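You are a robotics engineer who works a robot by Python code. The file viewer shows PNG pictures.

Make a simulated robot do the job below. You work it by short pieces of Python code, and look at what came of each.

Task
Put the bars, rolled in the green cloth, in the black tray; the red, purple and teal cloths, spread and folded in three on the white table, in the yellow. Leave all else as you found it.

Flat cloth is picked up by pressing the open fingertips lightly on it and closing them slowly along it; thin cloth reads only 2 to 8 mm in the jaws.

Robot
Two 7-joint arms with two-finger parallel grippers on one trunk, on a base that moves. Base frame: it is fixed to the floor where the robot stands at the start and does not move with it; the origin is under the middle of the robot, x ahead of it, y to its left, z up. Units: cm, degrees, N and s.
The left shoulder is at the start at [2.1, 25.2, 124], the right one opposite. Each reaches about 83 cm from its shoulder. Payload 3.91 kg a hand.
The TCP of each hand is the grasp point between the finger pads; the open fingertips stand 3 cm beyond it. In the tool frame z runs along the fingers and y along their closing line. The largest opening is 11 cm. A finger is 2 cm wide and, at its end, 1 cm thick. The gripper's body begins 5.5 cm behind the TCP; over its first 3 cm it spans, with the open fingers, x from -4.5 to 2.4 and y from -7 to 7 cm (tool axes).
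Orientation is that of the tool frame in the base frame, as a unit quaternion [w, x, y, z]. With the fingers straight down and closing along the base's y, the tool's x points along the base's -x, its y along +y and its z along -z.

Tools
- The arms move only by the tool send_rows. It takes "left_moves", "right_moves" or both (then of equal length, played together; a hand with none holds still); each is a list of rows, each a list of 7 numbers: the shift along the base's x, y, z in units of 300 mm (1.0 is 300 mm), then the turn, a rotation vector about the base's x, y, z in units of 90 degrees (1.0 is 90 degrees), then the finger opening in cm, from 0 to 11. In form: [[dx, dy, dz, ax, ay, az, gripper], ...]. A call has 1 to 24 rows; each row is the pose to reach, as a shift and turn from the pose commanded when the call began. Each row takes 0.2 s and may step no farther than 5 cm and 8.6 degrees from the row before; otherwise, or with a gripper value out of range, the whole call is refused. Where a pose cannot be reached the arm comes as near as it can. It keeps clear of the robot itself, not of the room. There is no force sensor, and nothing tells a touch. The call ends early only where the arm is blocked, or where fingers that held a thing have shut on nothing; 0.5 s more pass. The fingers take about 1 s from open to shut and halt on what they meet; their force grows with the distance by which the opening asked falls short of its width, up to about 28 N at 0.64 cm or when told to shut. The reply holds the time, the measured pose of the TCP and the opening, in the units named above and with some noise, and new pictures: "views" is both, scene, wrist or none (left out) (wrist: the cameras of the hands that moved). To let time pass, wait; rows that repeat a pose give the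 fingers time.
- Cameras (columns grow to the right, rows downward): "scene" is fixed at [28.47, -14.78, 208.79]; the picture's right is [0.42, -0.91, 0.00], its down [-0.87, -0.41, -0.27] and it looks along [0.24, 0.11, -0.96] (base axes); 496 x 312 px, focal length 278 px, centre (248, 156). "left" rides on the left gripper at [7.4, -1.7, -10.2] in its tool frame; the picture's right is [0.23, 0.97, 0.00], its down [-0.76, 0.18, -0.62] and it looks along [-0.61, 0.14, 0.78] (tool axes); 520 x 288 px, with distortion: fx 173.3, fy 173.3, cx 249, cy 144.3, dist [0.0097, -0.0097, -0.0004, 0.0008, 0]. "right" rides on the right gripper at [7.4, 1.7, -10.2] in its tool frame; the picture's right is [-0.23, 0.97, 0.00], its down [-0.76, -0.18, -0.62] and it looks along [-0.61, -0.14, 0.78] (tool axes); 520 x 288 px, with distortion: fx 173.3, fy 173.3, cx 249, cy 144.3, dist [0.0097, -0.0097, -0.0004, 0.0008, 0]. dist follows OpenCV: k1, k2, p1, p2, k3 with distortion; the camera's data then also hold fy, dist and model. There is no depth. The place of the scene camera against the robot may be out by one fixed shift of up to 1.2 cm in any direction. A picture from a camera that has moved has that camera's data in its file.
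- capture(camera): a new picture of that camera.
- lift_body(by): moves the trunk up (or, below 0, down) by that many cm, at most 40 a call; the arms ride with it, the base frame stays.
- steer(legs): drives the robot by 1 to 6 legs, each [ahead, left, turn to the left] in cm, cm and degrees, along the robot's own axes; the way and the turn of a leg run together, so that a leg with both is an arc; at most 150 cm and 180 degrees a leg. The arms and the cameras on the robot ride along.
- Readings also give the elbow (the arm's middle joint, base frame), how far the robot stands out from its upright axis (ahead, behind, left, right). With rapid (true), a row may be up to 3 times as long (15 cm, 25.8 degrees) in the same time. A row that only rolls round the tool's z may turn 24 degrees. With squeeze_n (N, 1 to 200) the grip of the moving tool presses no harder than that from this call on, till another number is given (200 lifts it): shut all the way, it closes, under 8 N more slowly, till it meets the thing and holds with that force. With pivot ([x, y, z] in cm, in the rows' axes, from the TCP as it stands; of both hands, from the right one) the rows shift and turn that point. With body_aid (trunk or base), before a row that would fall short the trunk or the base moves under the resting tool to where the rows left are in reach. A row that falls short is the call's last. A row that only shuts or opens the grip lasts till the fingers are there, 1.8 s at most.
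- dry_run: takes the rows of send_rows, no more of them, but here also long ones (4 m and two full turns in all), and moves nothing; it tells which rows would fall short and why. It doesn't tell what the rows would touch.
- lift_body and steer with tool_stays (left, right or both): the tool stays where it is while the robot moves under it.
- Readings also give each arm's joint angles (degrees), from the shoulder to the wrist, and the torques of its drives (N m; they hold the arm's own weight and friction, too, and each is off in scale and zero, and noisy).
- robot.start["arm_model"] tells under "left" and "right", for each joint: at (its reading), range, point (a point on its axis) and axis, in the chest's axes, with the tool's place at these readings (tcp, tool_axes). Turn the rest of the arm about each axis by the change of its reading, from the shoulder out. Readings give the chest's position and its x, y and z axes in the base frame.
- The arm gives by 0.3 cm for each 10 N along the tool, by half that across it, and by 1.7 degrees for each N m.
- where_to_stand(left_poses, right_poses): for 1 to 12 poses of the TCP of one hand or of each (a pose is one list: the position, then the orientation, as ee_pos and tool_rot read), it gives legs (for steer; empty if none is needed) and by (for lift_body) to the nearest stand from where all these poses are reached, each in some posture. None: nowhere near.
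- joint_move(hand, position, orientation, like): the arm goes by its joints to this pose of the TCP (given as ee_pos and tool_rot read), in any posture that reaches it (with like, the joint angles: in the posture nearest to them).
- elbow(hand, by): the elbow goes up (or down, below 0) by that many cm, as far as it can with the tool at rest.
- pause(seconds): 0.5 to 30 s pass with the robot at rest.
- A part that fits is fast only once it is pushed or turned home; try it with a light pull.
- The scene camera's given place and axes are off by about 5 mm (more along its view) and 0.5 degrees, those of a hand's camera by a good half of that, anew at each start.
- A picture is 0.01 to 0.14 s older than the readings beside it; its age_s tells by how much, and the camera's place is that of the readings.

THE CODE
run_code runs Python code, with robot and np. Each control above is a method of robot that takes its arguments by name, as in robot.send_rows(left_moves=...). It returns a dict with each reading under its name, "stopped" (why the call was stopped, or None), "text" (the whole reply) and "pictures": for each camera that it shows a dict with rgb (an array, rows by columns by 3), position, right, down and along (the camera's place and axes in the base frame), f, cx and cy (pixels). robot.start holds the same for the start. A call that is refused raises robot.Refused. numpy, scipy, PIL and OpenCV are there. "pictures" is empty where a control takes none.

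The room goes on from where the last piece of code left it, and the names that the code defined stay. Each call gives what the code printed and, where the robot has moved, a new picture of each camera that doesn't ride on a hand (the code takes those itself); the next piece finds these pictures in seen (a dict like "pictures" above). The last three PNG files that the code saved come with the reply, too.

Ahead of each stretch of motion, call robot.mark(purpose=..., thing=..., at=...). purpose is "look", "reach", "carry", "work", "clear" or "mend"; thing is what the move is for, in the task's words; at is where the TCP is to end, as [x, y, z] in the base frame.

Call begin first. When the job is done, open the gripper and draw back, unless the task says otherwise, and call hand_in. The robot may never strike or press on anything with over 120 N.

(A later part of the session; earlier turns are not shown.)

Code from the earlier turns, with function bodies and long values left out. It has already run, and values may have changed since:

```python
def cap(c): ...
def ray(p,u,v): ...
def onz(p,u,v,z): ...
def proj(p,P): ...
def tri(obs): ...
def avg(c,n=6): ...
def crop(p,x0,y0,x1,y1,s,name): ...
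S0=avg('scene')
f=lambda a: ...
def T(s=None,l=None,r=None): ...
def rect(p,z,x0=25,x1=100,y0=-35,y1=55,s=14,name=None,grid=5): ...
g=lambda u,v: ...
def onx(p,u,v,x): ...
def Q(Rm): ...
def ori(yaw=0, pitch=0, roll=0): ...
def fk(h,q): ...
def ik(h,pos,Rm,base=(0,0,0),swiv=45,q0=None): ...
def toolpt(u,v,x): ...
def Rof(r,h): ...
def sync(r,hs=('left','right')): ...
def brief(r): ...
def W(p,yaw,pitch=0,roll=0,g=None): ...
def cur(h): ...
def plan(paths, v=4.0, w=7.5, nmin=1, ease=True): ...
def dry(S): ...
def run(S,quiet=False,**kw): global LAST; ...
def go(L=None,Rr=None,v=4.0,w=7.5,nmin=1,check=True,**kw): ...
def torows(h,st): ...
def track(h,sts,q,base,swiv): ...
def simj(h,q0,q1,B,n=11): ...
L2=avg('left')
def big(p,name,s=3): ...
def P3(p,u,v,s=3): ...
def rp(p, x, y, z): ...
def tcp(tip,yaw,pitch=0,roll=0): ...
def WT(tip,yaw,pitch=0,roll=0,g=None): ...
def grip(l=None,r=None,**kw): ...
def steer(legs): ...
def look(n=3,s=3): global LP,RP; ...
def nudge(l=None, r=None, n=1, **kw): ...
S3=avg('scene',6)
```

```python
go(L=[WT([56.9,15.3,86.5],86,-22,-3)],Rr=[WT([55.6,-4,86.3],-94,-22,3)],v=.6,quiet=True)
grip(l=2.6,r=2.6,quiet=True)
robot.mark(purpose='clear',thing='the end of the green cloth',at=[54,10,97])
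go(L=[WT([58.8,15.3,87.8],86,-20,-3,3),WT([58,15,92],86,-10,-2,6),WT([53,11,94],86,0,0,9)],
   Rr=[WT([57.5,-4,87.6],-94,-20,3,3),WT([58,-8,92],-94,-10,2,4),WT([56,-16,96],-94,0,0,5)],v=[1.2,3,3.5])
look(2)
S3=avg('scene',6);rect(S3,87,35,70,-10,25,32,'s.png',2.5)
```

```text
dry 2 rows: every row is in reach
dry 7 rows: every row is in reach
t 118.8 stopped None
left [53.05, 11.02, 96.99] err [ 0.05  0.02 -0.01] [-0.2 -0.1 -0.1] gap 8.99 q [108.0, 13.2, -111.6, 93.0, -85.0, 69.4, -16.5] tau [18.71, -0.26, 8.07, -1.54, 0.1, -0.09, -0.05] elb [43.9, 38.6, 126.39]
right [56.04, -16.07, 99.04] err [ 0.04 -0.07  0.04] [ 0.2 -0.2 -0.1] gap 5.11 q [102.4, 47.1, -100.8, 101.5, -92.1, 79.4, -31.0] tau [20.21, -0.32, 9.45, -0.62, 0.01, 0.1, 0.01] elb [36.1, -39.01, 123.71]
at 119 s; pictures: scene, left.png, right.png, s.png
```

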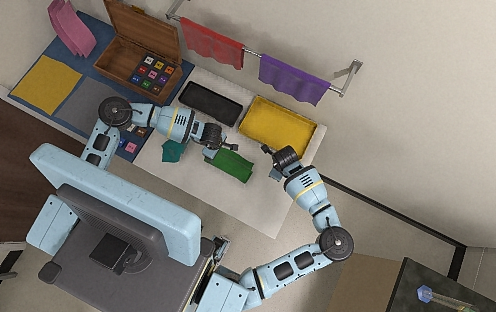

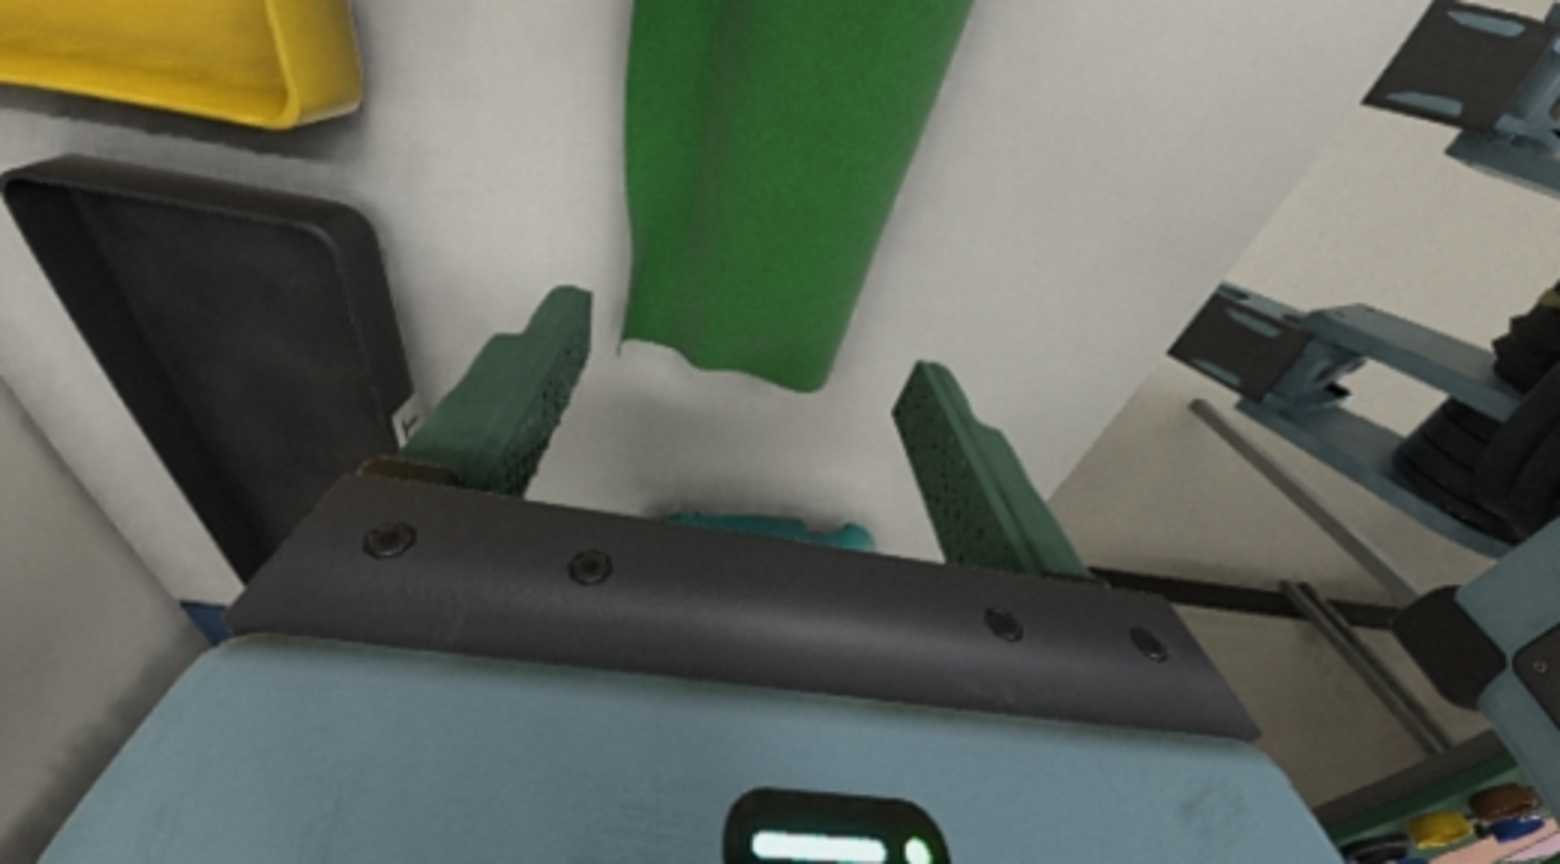

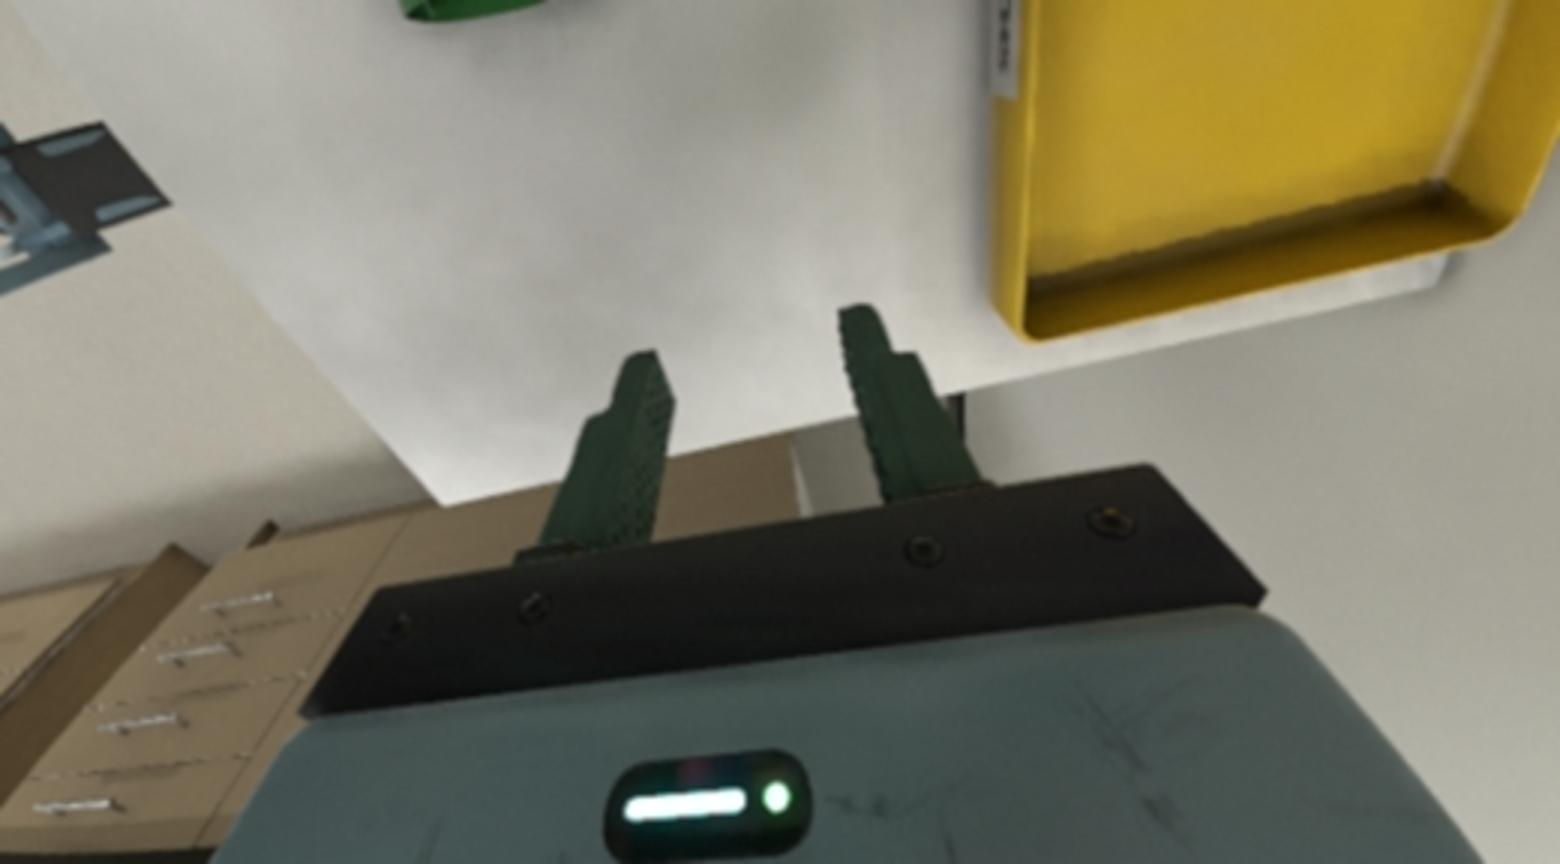

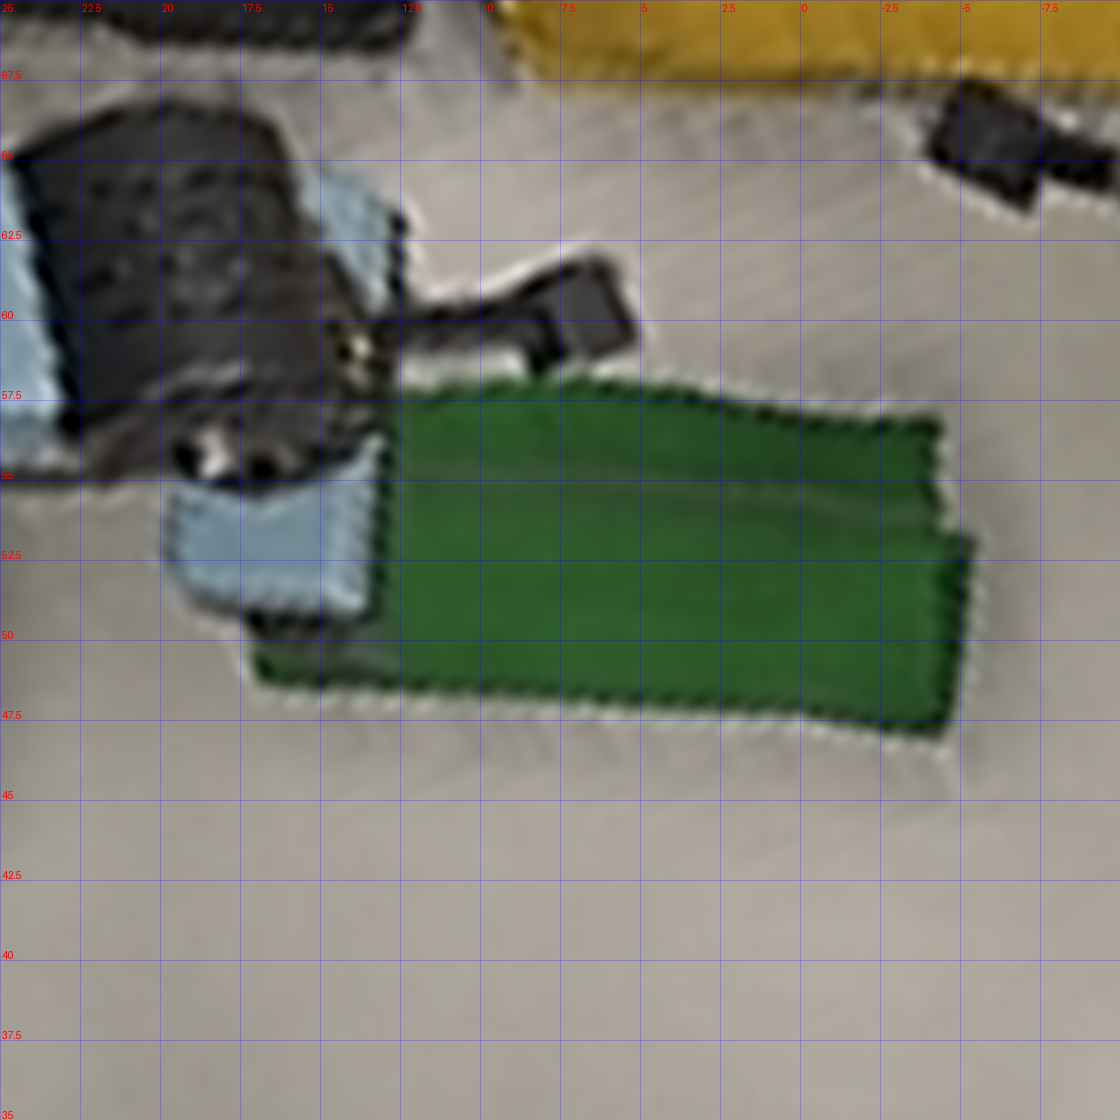

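```python
print([onz(*P3(LP,*a),z).round(1) for a,z in[((965,20),86.5),((915,140),86.5),((735,30),87.3),((710,170),87.3),((628,60),85.5),((625,180),85.5)]])
robot.mark(purpose='reach',thing='the roll',at=[51.1,5.7,88.15])
go(L=[WT([51.3,6.2,90.5],86.5,0,0,8.6),WT([51.1,5.7,85.15],86.5,0,0,8.4)],v=[2.5,1.2])
LP=avg('left',2);big(LP,'s.png')
nudge(l=(0,0,0.02,5.8),n=7,squeeze_n=12,quiet=True)
r=grip(l=0)
LP=avg('left',2);big(LP,'left.png')
```

```text
[array([47.5,  2.5, 86.5]), array([47.9,  5.9, 86.5]), array([54.6,  3.8, 87.3]), array([54.9,  7.8, 87.3]), array([58.1,  5.2, 85.5]), array([58.1,  9. , 85.5])]
dry 7 rows: every row is in reach
t 120.6 stopped None
left [51.16, 5.75, 88.12] err [ 0.06  0.05 -0.03] [-0.1  0.2  0. ] gap 8.4 q [98.9, 2.4, -116.1, 83.4, -90.2, 63.6, -12.1] tau [18.95, -0.1, 7.29, -0.46, -0.02, -0.23, 0.01] elb [44.2, 32.52, 120.8]
right [56.05, -16.03, 99.04] err [ 0.05 -0.03  0.04] [ 0.1 -0.2 -0.1] gap 5.11 q [102.5, 47.1, -100.7, 101.6, -92.0, 79.5, -31.0] tau [20.49, 0.09, 9.52, -0.27, 0.01, 0.07, 0.09] elb [36.19, -39.09, 123.58]
t 123.7 stopped None
left [51.2, 5.7, 88.18] err [0.1  0.   0.01] [ 0.2 -0.   0. ] gap 5.11 q [99.1, 2.3, -116.1, 83.5, -90.4, 63.6, -11.9] tau [19.33, -0.92, 7.11, -0.52, 0.03, -0.21, -0.01] elb [44.2, 32.4, 120.88]
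right [56.05, -16.03, 99.02] err [ 0.05 -0.03  0.02] [ 0.1 -0.2 -0.1] gap 5.11 q [102.5, 47.1, -100.7, 101.6, -92.0, 79.5, -31.0] tau [21.18, 0.63, 9.59, -0.04, -0.04, -0.01, 0.06] elb [36.19, -39.09, 123.58]
at 125 s; pictures: scene, s.png, left.png
```

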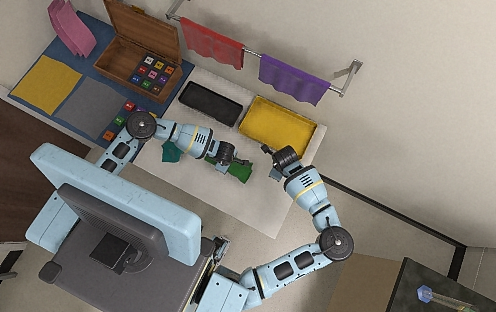

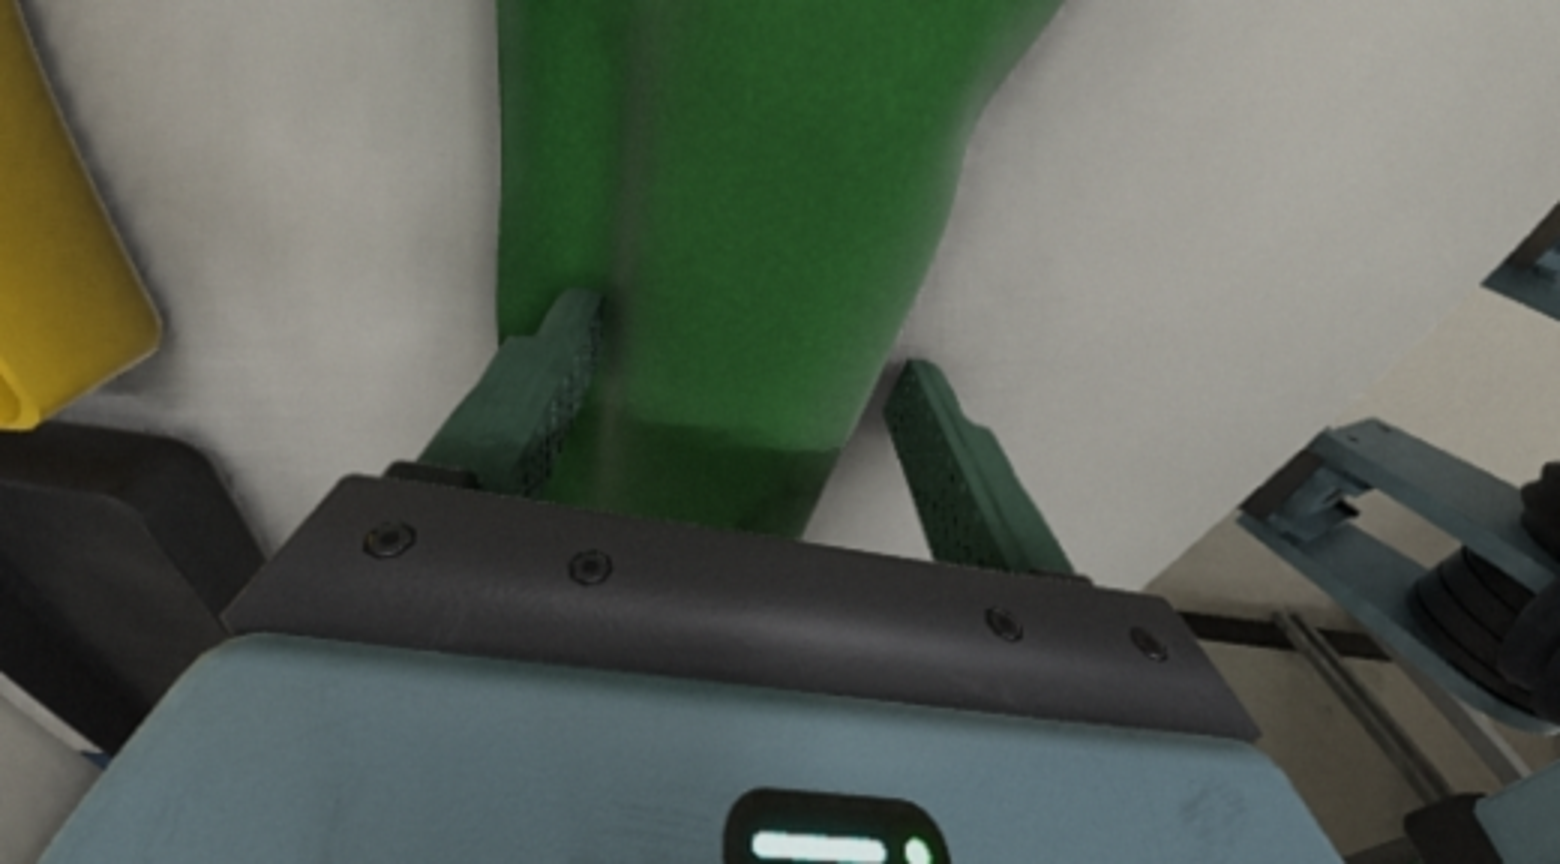

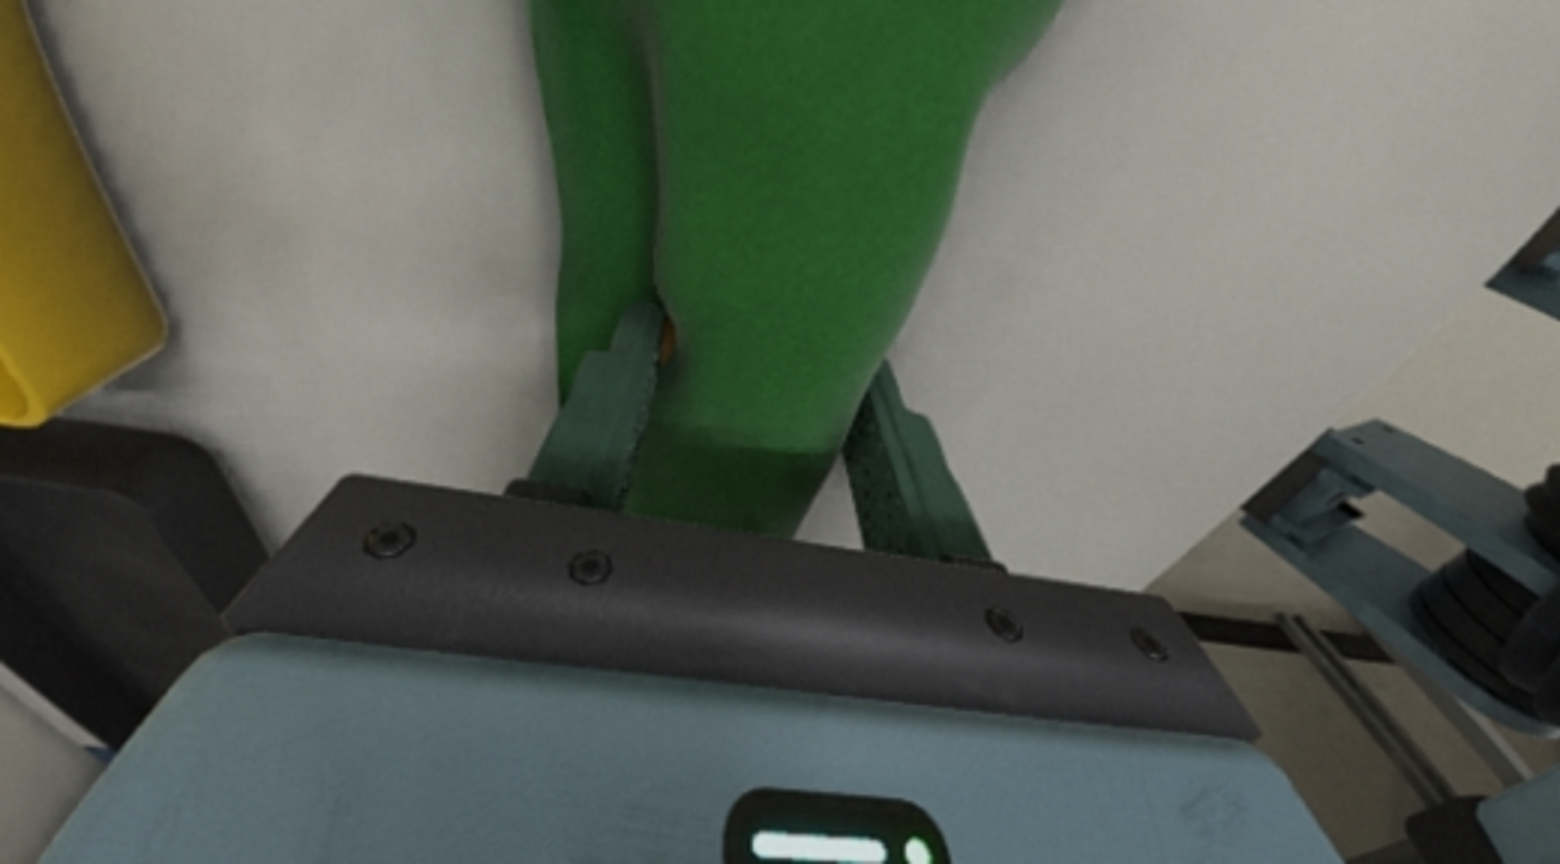

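```python
robot.mark(purpose='carry',thing='the roll',at=[54,7,93])
go(L=[WT([51.2,5.7,87.5],86.5,-5,0),WT([51.5,6,90.3],87,-28,0)],v=1.2,w=4)
LP=avg('left',2);big(LP,'left.png')
S3=avg('scene',6);rect(S3,90,35,70,-10,25,32,'s.png',2.5)
```

```text
dry 8 rows: every row is in reach
t 127.0 stopped None
left [52.91, 5.99, 93.01] err [ 0.   -0.01  0.06] [-0.1 -0.   0. ] gap 5.14 q [94.2, -2.6, -105.4, 54.9, -64.5, 88.9, -38.8] tau [21.53, -0.96, 6.41, -0.46, 0.44, 0.12, 0.04] elb [43.71, 29.39, 118.6]
right [56.05, -16.03, 99.04] err [ 0.05 -0.03  0.04] [ 0.1 -0.2 -0.1] gap 5.11 q [102.6, 47.1, -100.7, 101.6, -92.0, 79.5, -31.0] tau [20.67, 0.54, 9.69, 0.03, -0.04, 0.01, 0.02] elb [36.19, -39.09, 123.58]
at 127 s; pictures: scene, left.png, s.png
```

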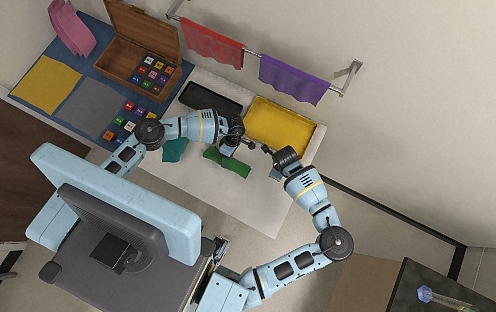

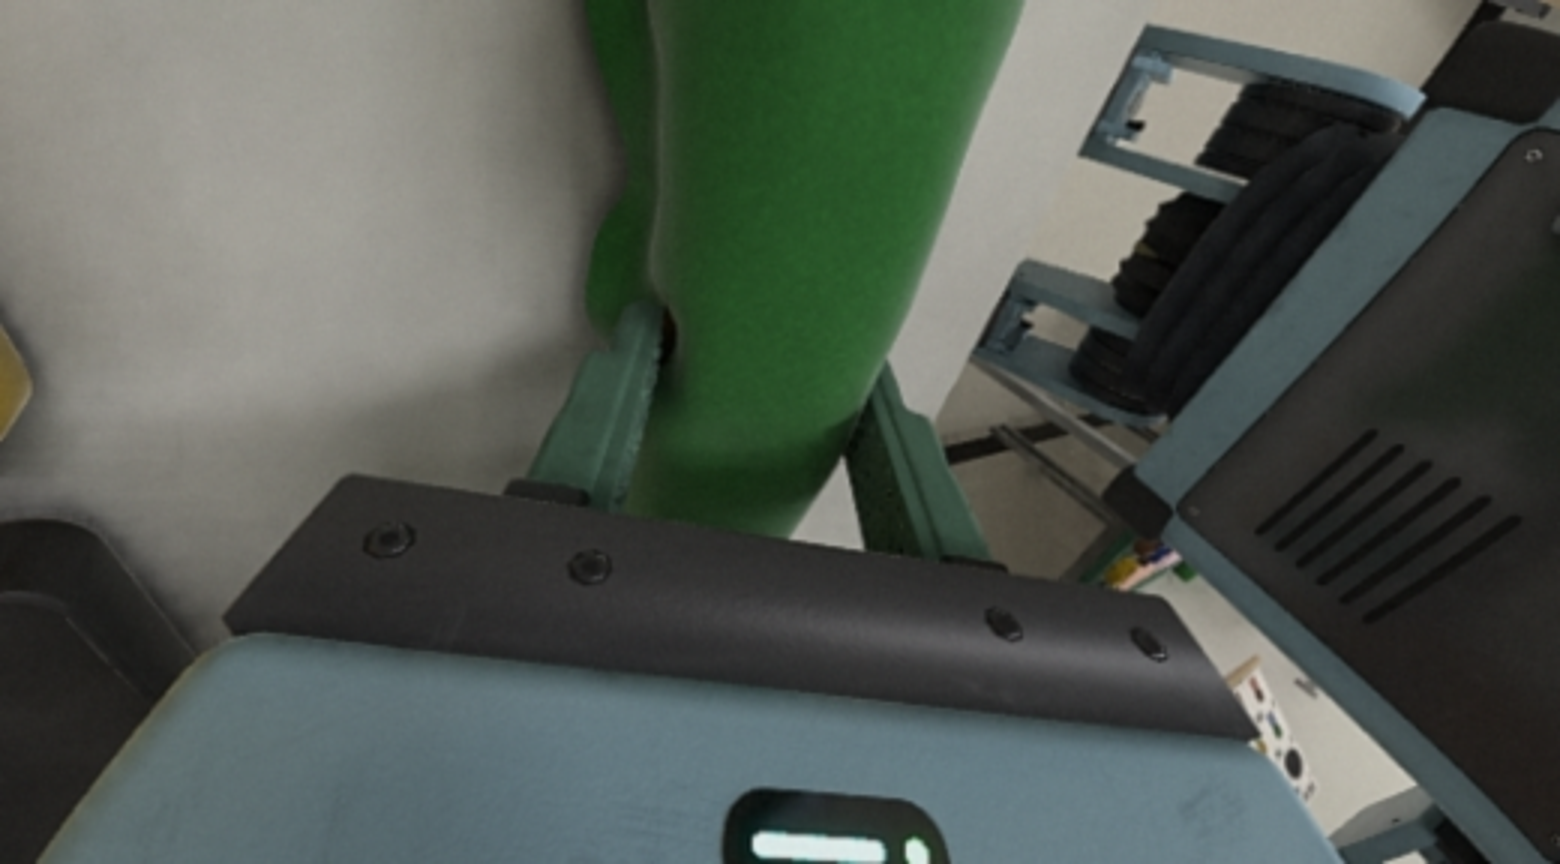

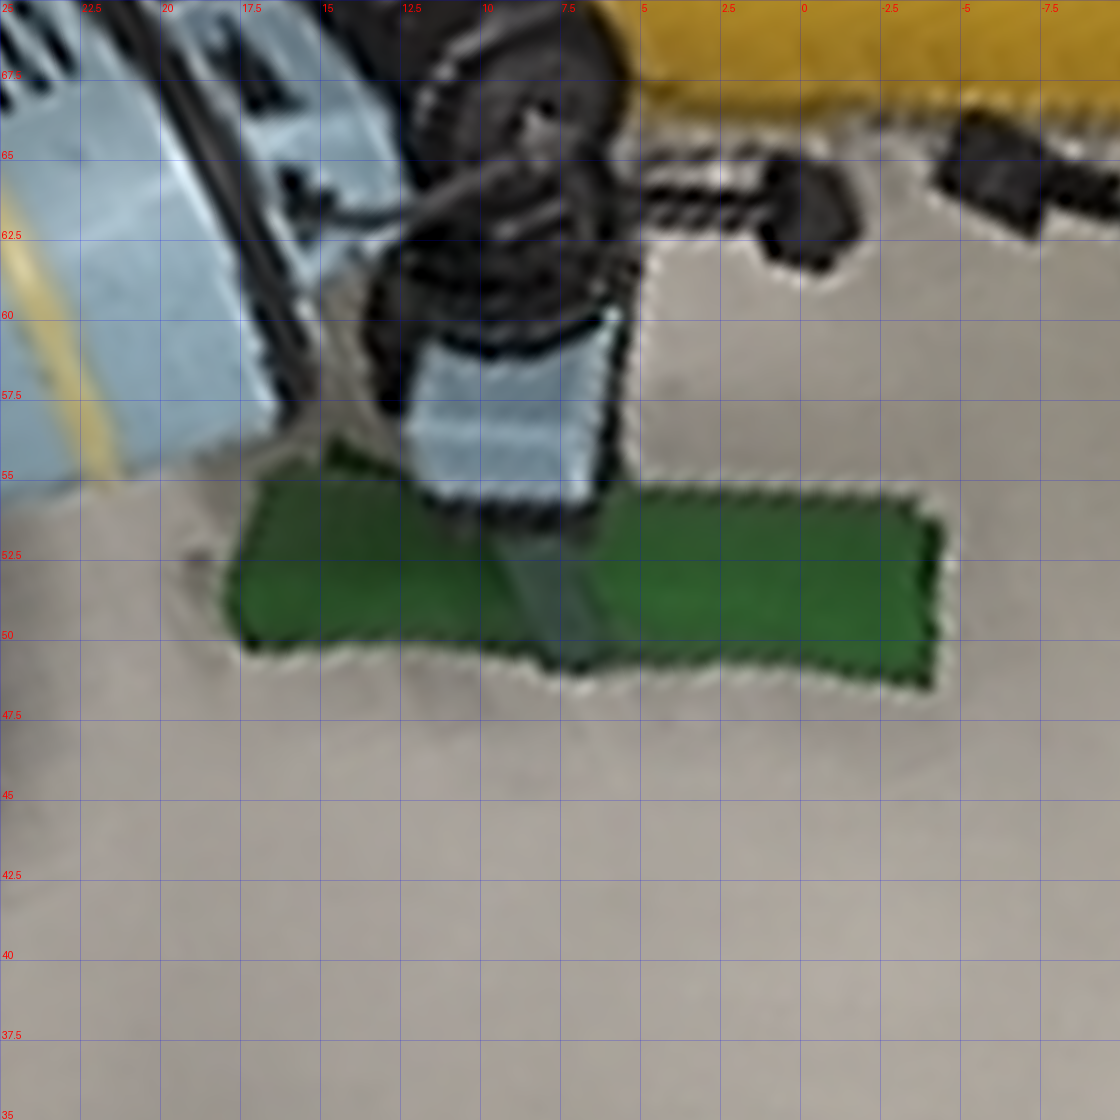

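```python
robot.mark(purpose='work',thing='finish the roll, its end underneath',at=[55.2,6.2,88.45])
go(L=[WT([51.8,6.1,90.6],87,-44,0),WT([53.3,6.1,89.1],87,-45,0),WT([54.8,6.1,87.8],87,-40,0),WT([55.2,6.1,86.5],87,-18,0),WT([55.3,6.1,85.45],87,0,0)],v=.9,w=5)
LP=avg('left',2);big(LP,'left.png')
S3=avg('scene',6);rect(S3,87,35,70,-10,25,32,'s.png',2.5)
```

```text
dry 16 rows: left hand would fall short: row 4, 5, 6, 7, 8, 9 (row 4: the arm is stretched; short by 0.5 cm and 2.0 degrees; another posture of the arm reaches the last pose; with body_aid the robot looks for a place from which the rows are in reach)
Traceback (most recent call last):
  File "code54", line 3, in <module>
    go(L=[WT([51.8,6.1,90.6],87,-44,0),WT([53.3,6.1,89.1],87,-45,0),WT([54.8,6.1,87.8],87,-40,0),WT([55.2,6.1,86.5],87,-18,0),WT([55.3,6.1,85.45],87,0,0)],v=.9,w=5)
    ~~^^^^^^^^^^^^^^^^^^^^^^^^^^^^^^^^^^^^^^^^^^^^^^^^^^^^^^^^^^^^^^^^^^^^^^^^^^^^^^^^^^^^^^^^^^^^^^^^^^^^^^^^^^^^^^^^^^^^^^^^^^^^^^^^^^^^^^^^^^^^^^^^^^^^^^^^^^^^^^
  File "code9", line 65, in go
    if check and not dry(S): raise RuntimeError('dry')
                             ^^^^^^^^^^^^^^^^^^^^^^^^^
RuntimeError: dry
at 127 s; pictures: scene
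```

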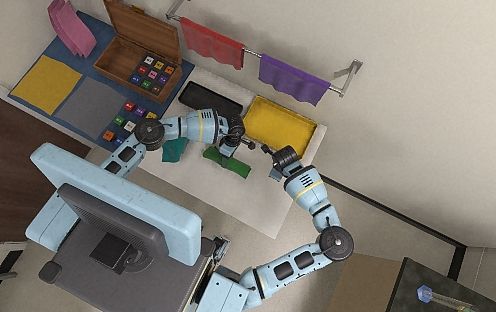

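```python
robot.mark(purpose='work',thing='finish the roll, its end underneath',at=[50.3,6.5,88.45])
go(L=[WT([48.5,6.5,91.3],87,-38,0),WT([46.8,6.5,90.7],87,-44,0),WT([48.3,6.5,89.1],87,-45,0),WT([49.8,6.5,87.8],87,-40,0),WT([50.2,6.5,86.5],87,-18,0),WT([50.3,6.5,85.45],87,0,0)],v=[1.5,1.2,.8,.8,.9,.9],w=5)
LP=avg('left',2);big(LP,'left.png')
S3=avg('scene',6);rect(S3,87,35,70,-10,25,32,'s.png',2.5)
```

```text
dry 17 rows: every row is in reach
t 130.7 stopped None
left [50.33, 6.51, 88.46] err [0.03 0.01 0.01] [-0.2  0.1 -0.2] gap 5.11 q [100.7, 3.7, -117.4, 87.1, -90.2, 62.3, -9.7] tau [19.33, -0.79, 7.41, -1.02, 0.02, -0.05, 0.01] elb [44.31, 33.29, 121.68]
right [56.05, -16.03, 98.99] err [ 0.05 -0.03 -0.01] [ 0.1 -0.2 -0.1] gap 5.11 q [102.6, 47.2, -100.7, 101.6, -92.0, 79.5, -30.9] tau [20.6, 0.44, 9.18, 0.02, -0.11, 0.06, 0.09] elb [36.19, -39.09, 123.58]
at 131 s; pictures: scene, left.png, s.png
```

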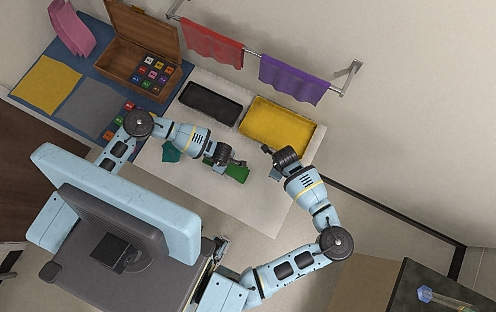

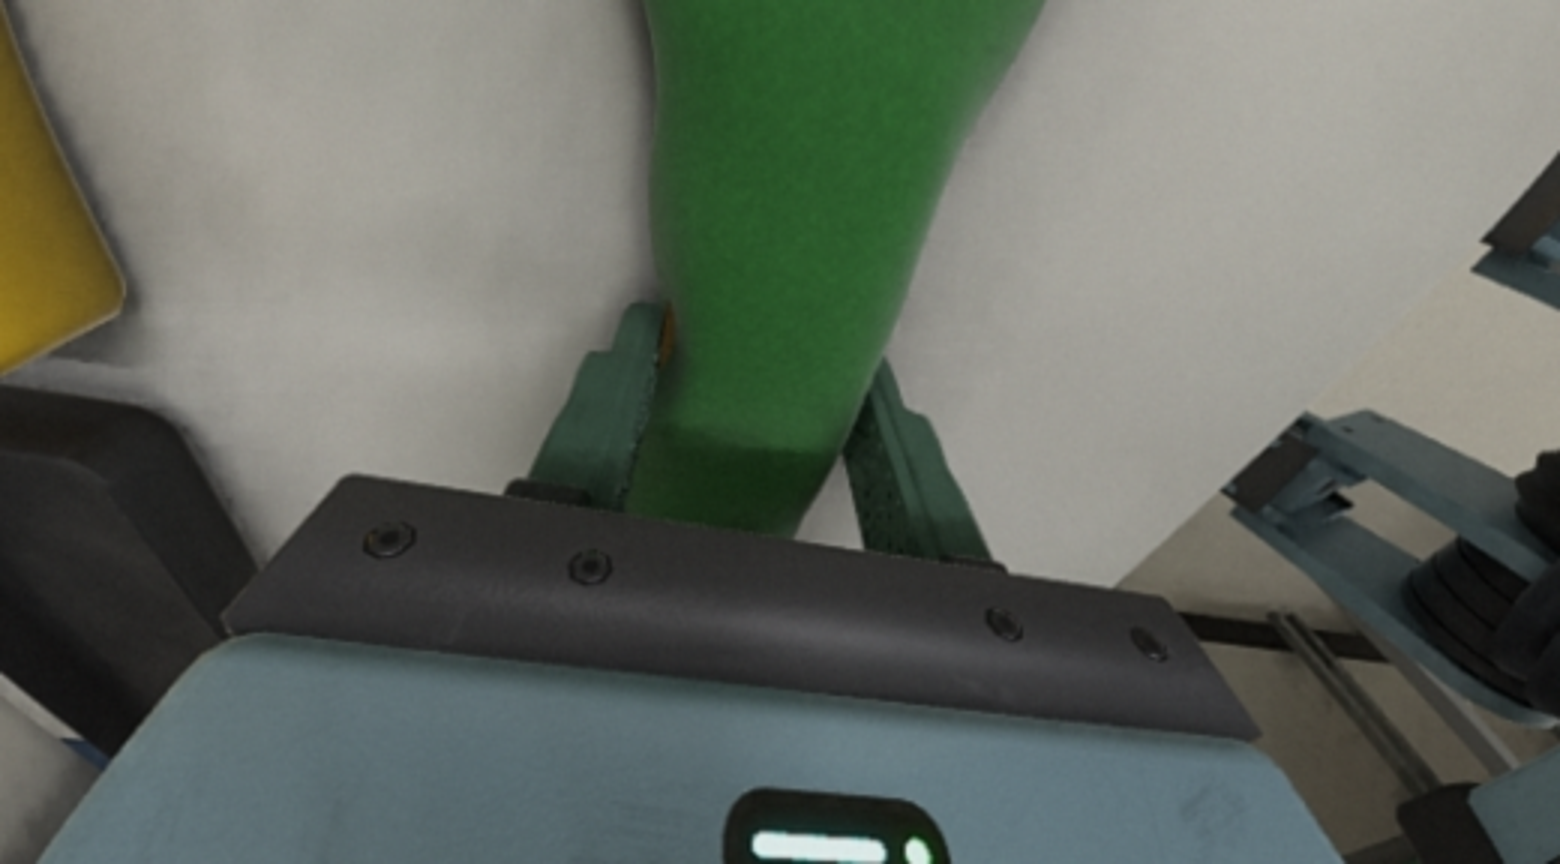

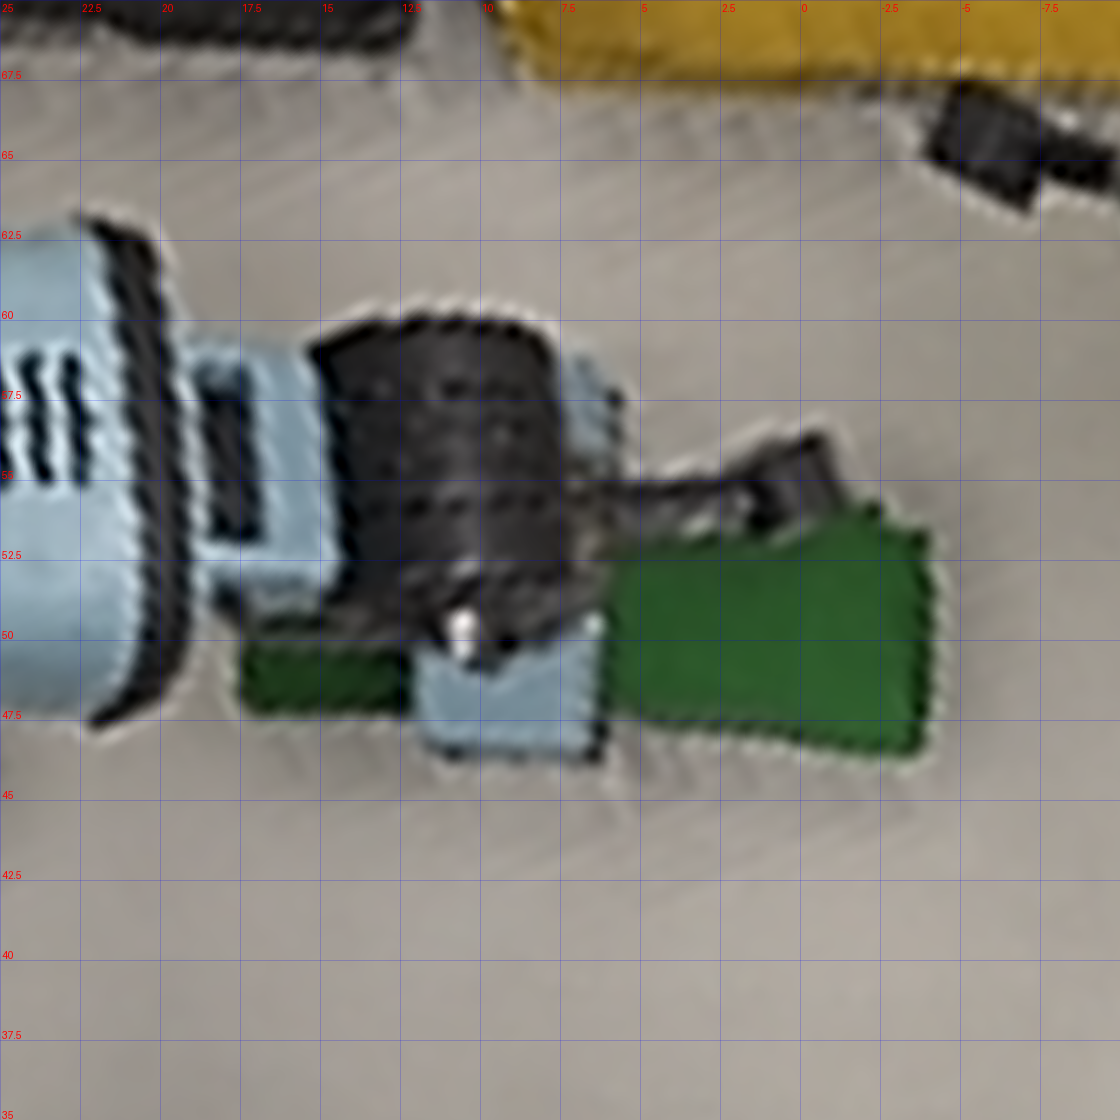

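```python
robot.mark(purpose='carry',thing='the roll to the black tray',at=[74.9,27.3,88.8])
go(L=[WT([50.8,7,88.5],87,0,0),WT([56,14,92.5],87.5,0,0),WT([60.5,26.8,92],88.3,0,0)],v=2.5,quiet=True)
steer([[4,0,0]])
LP=avg('left',2);big(LP,'left.png')
```

```text
dry 11 rows: every row is in reach
t 135.9 stopped None
left [64.39, 26.84, 95.04] err [0. 0. 0.] [0. 0. 0.] gap 5.11 q [107.8, 29.5, -116.4, 85.6, -82.7, 66.8, -38.7] tau [20.9, -0.27, 7.79, -1.3, -0.02, -0.24, 0.06] elb [44.99, 47.9, 125.71]
right [59.88, -16.0, 99.03] err [0. 0. 0.] [0. 0. 0.] gap 5.11 q [102.4, 47.1, -100.7, 101.5, -92.0, 79.4, -31.0] tau [20.6, 0.36, 9.47, 0.26, -0.11, -0.04, 0.09] elb [39.98, -38.99, 123.6]
[12.97, 8.17, 0.4] [12.96, 8.41, 124.53]
at 136 s; pictures: scene, left.png
```

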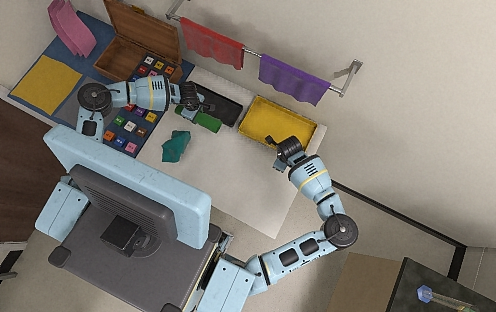

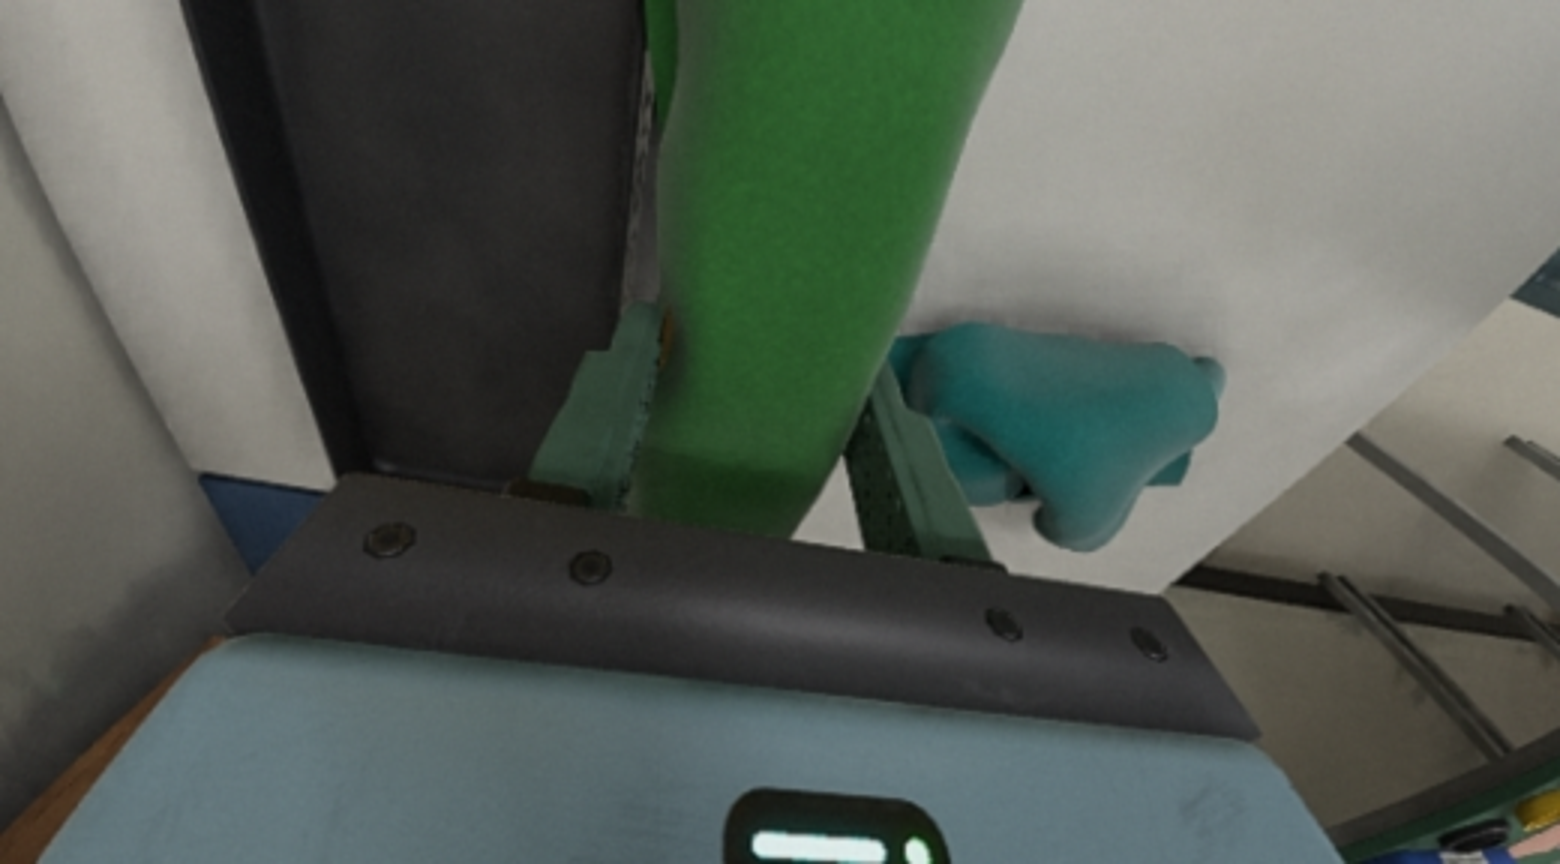

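```python
for z in(87,87.5,88):print(z,[onz(*P3(LP,*a),z).round(2) for a in[(630,150),(617,300),(190,20),(325,450)]],[onz(*P3(L2,*a),z).round(2) for a in[(1195,300),(970,560),(815,150),(700,520)]])
go(L=[WT([65.3,27.2,89.6],88.3,-12,0),WT([68,27.3,89.1],88.3,-12,0),WT([72,27.3,88.6],88.3,-6,0),WT([73.8,27.3,87.4],88.3,-1,0),WT([75.2,27.3,85.8],88.3,0,0)],v=1.1)
LP=avg('left',2);big(LP,'left.png')
```

```text
87 [array([68.85, 23.28, 87.  ]), array([69.03, 28.39, 87.  ]), array([81.13, 22.33, 87.  ]), array([81.88, 38.4 , 87.  ])] [array([67.77, 13.49, 87.  ]), array([68.27, 26.59, 87.  ]), array([80.22, 12.7 , 87.  ]), array([80.82, 30.52, 87.  ])]
87.5 [array([68.76, 23.18, 87.5 ]), array([68.95, 28.14, 87.5 ]), array([80.71, 22.25, 87.5 ]), array([81.44, 37.89, 87.5 ])] [array([68.04, 13.4 , 87.5 ]), array([68.53, 26.14, 87.5 ]), array([80.16, 12.63, 87.5 ]), array([80.74, 29.96, 87.5 ])]
88 [array([68.68, 23.07, 88.  ]), array([68.86, 27.9 , 88.  ]), array([80.29, 22.17, 88.  ]), array([81.  , 37.37, 88.  ])] [array([68.32, 13.31, 88.  ]), array([68.79, 25.7 , 88.  ]), array([80.09, 12.56, 88.  ]), array([80.66, 29.41, 88.  ])]
dry 13 rows: every row is in reach
t 138.8 stopped None
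left [74.78, 27.23, 90.68] err [-0.42 -0.07  1.88] [ 0.   1.9 -0.1] gap 5.14 q [94.2, 8.7, -111.2, 33.0, -74.3, 73.5, -69.0] tau [4.67, 0.3, -0.58, -0.8, -1.0, -3.44, 0.06] elb [47.69, 36.1, 118.51]
right [59.59, -16.08, 98.87] err [-0.29 -0.08 -0.16] [0.2 0.2 0. ] gap 5.11 q [102.1, 46.9, -100.9, 101.2, -92.1, 79.2, -31.2] tau [21.56, 0.39, 9.72, -0.1, -0.04, 0.18, 0.1] elb [40.11, -38.9, 123.59]
at 139 s; pictures: scene, left.png
```

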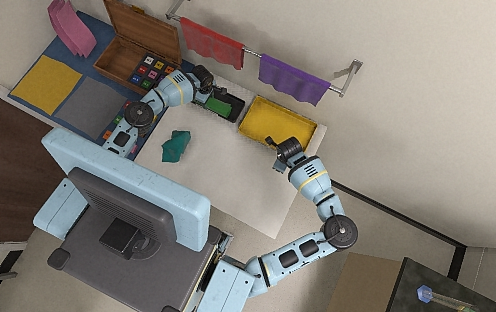

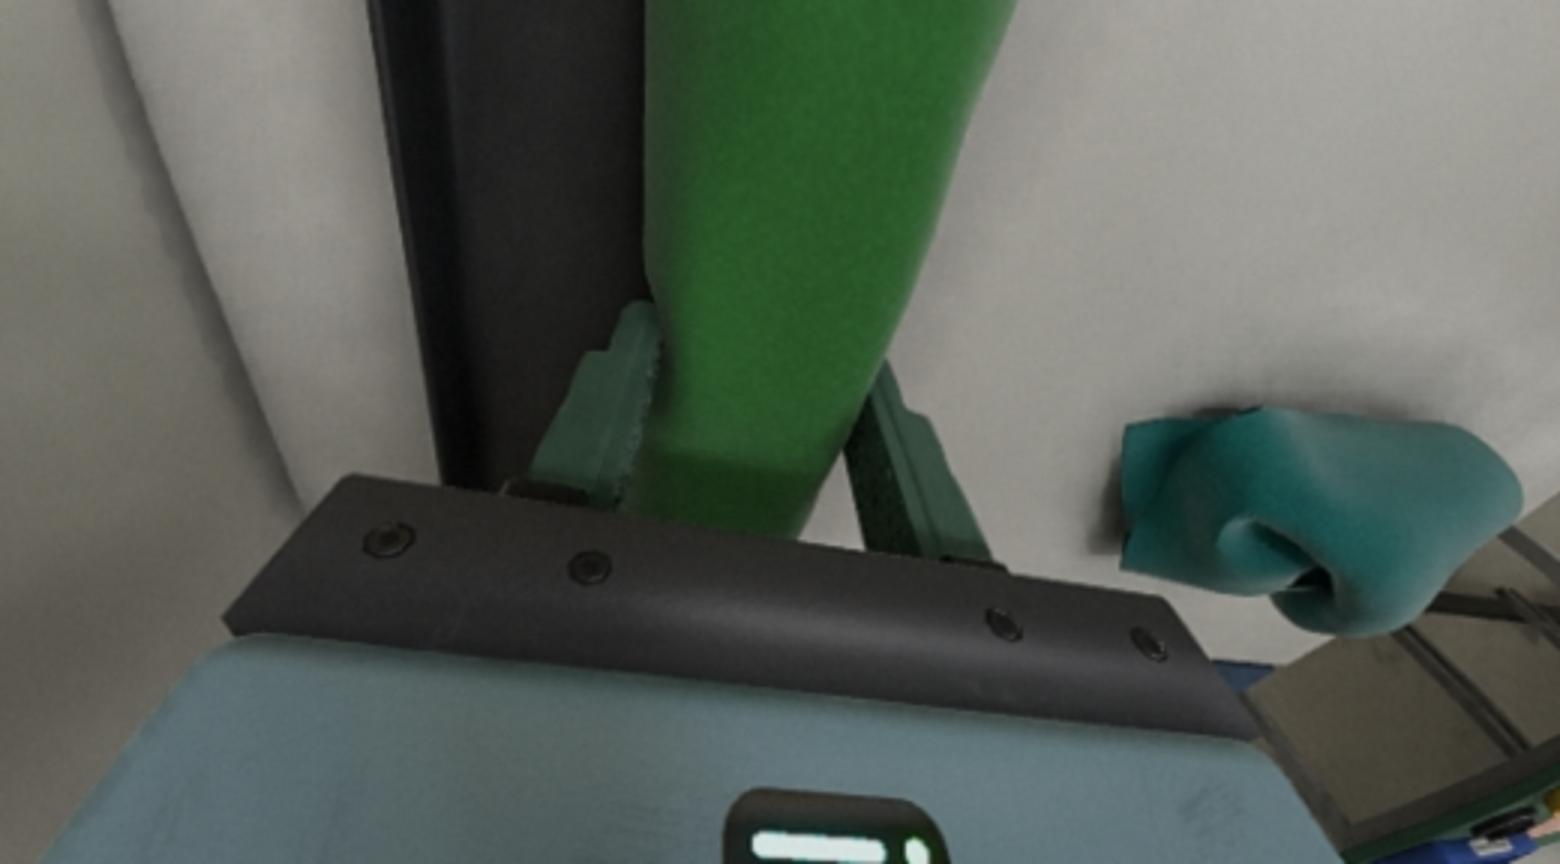

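```python
robot.mark(purpose='mend',thing='the roll, resting on the rim of the black tray',at=[75.2,27.3,92.8])
go(L=[WT([74.9,27.3,89.8],88.3,0,0)],v=1.5)
LP=avg('left',2);big(LP,'left.png')
print([onz(*P3(LP,*a),88.1).round(2) for a in[(380,20),(425,450)]])
S3=avg('scene',6);rect(S3,88,55,95,0,50,24,'s.png',2.5);rect(S0,88,55,95,0,50,24,'right.png',2.5)
```

```text
dry 3 rows: every row is in reach
t 139.9 stopped None
left [75.03, 27.24, 92.8] err [ 0.13 -0.06  0.  ] [ 0.1 -0.1 -0.1] gap 5.11 q [98.3, 13.2, -111.7, 43.5, -76.1, 71.8, -63.2] tau [23.97, -0.63, 5.72, -2.65, 0.13, -0.06, -0.04] elb [47.69, 38.68, 120.72]
right [59.97, -16.0, 99.09] err [0.09 0.   0.06] [0. 0. 0.] gap 5.11 q [102.6, 47.2, -100.7, 101.6, -92.0, 79.5, -31.0] tau [20.23, 0.08, 9.67, 0.0, -0.07, -0.01, 0.13] elb [40.0, -38.98, 123.7]
[array([84.7, 21.5, 88.1]), array([86.01, 34.8 , 88.1 ])]
at 141 s; pictures: scene, left.png, s.png, right.png
```

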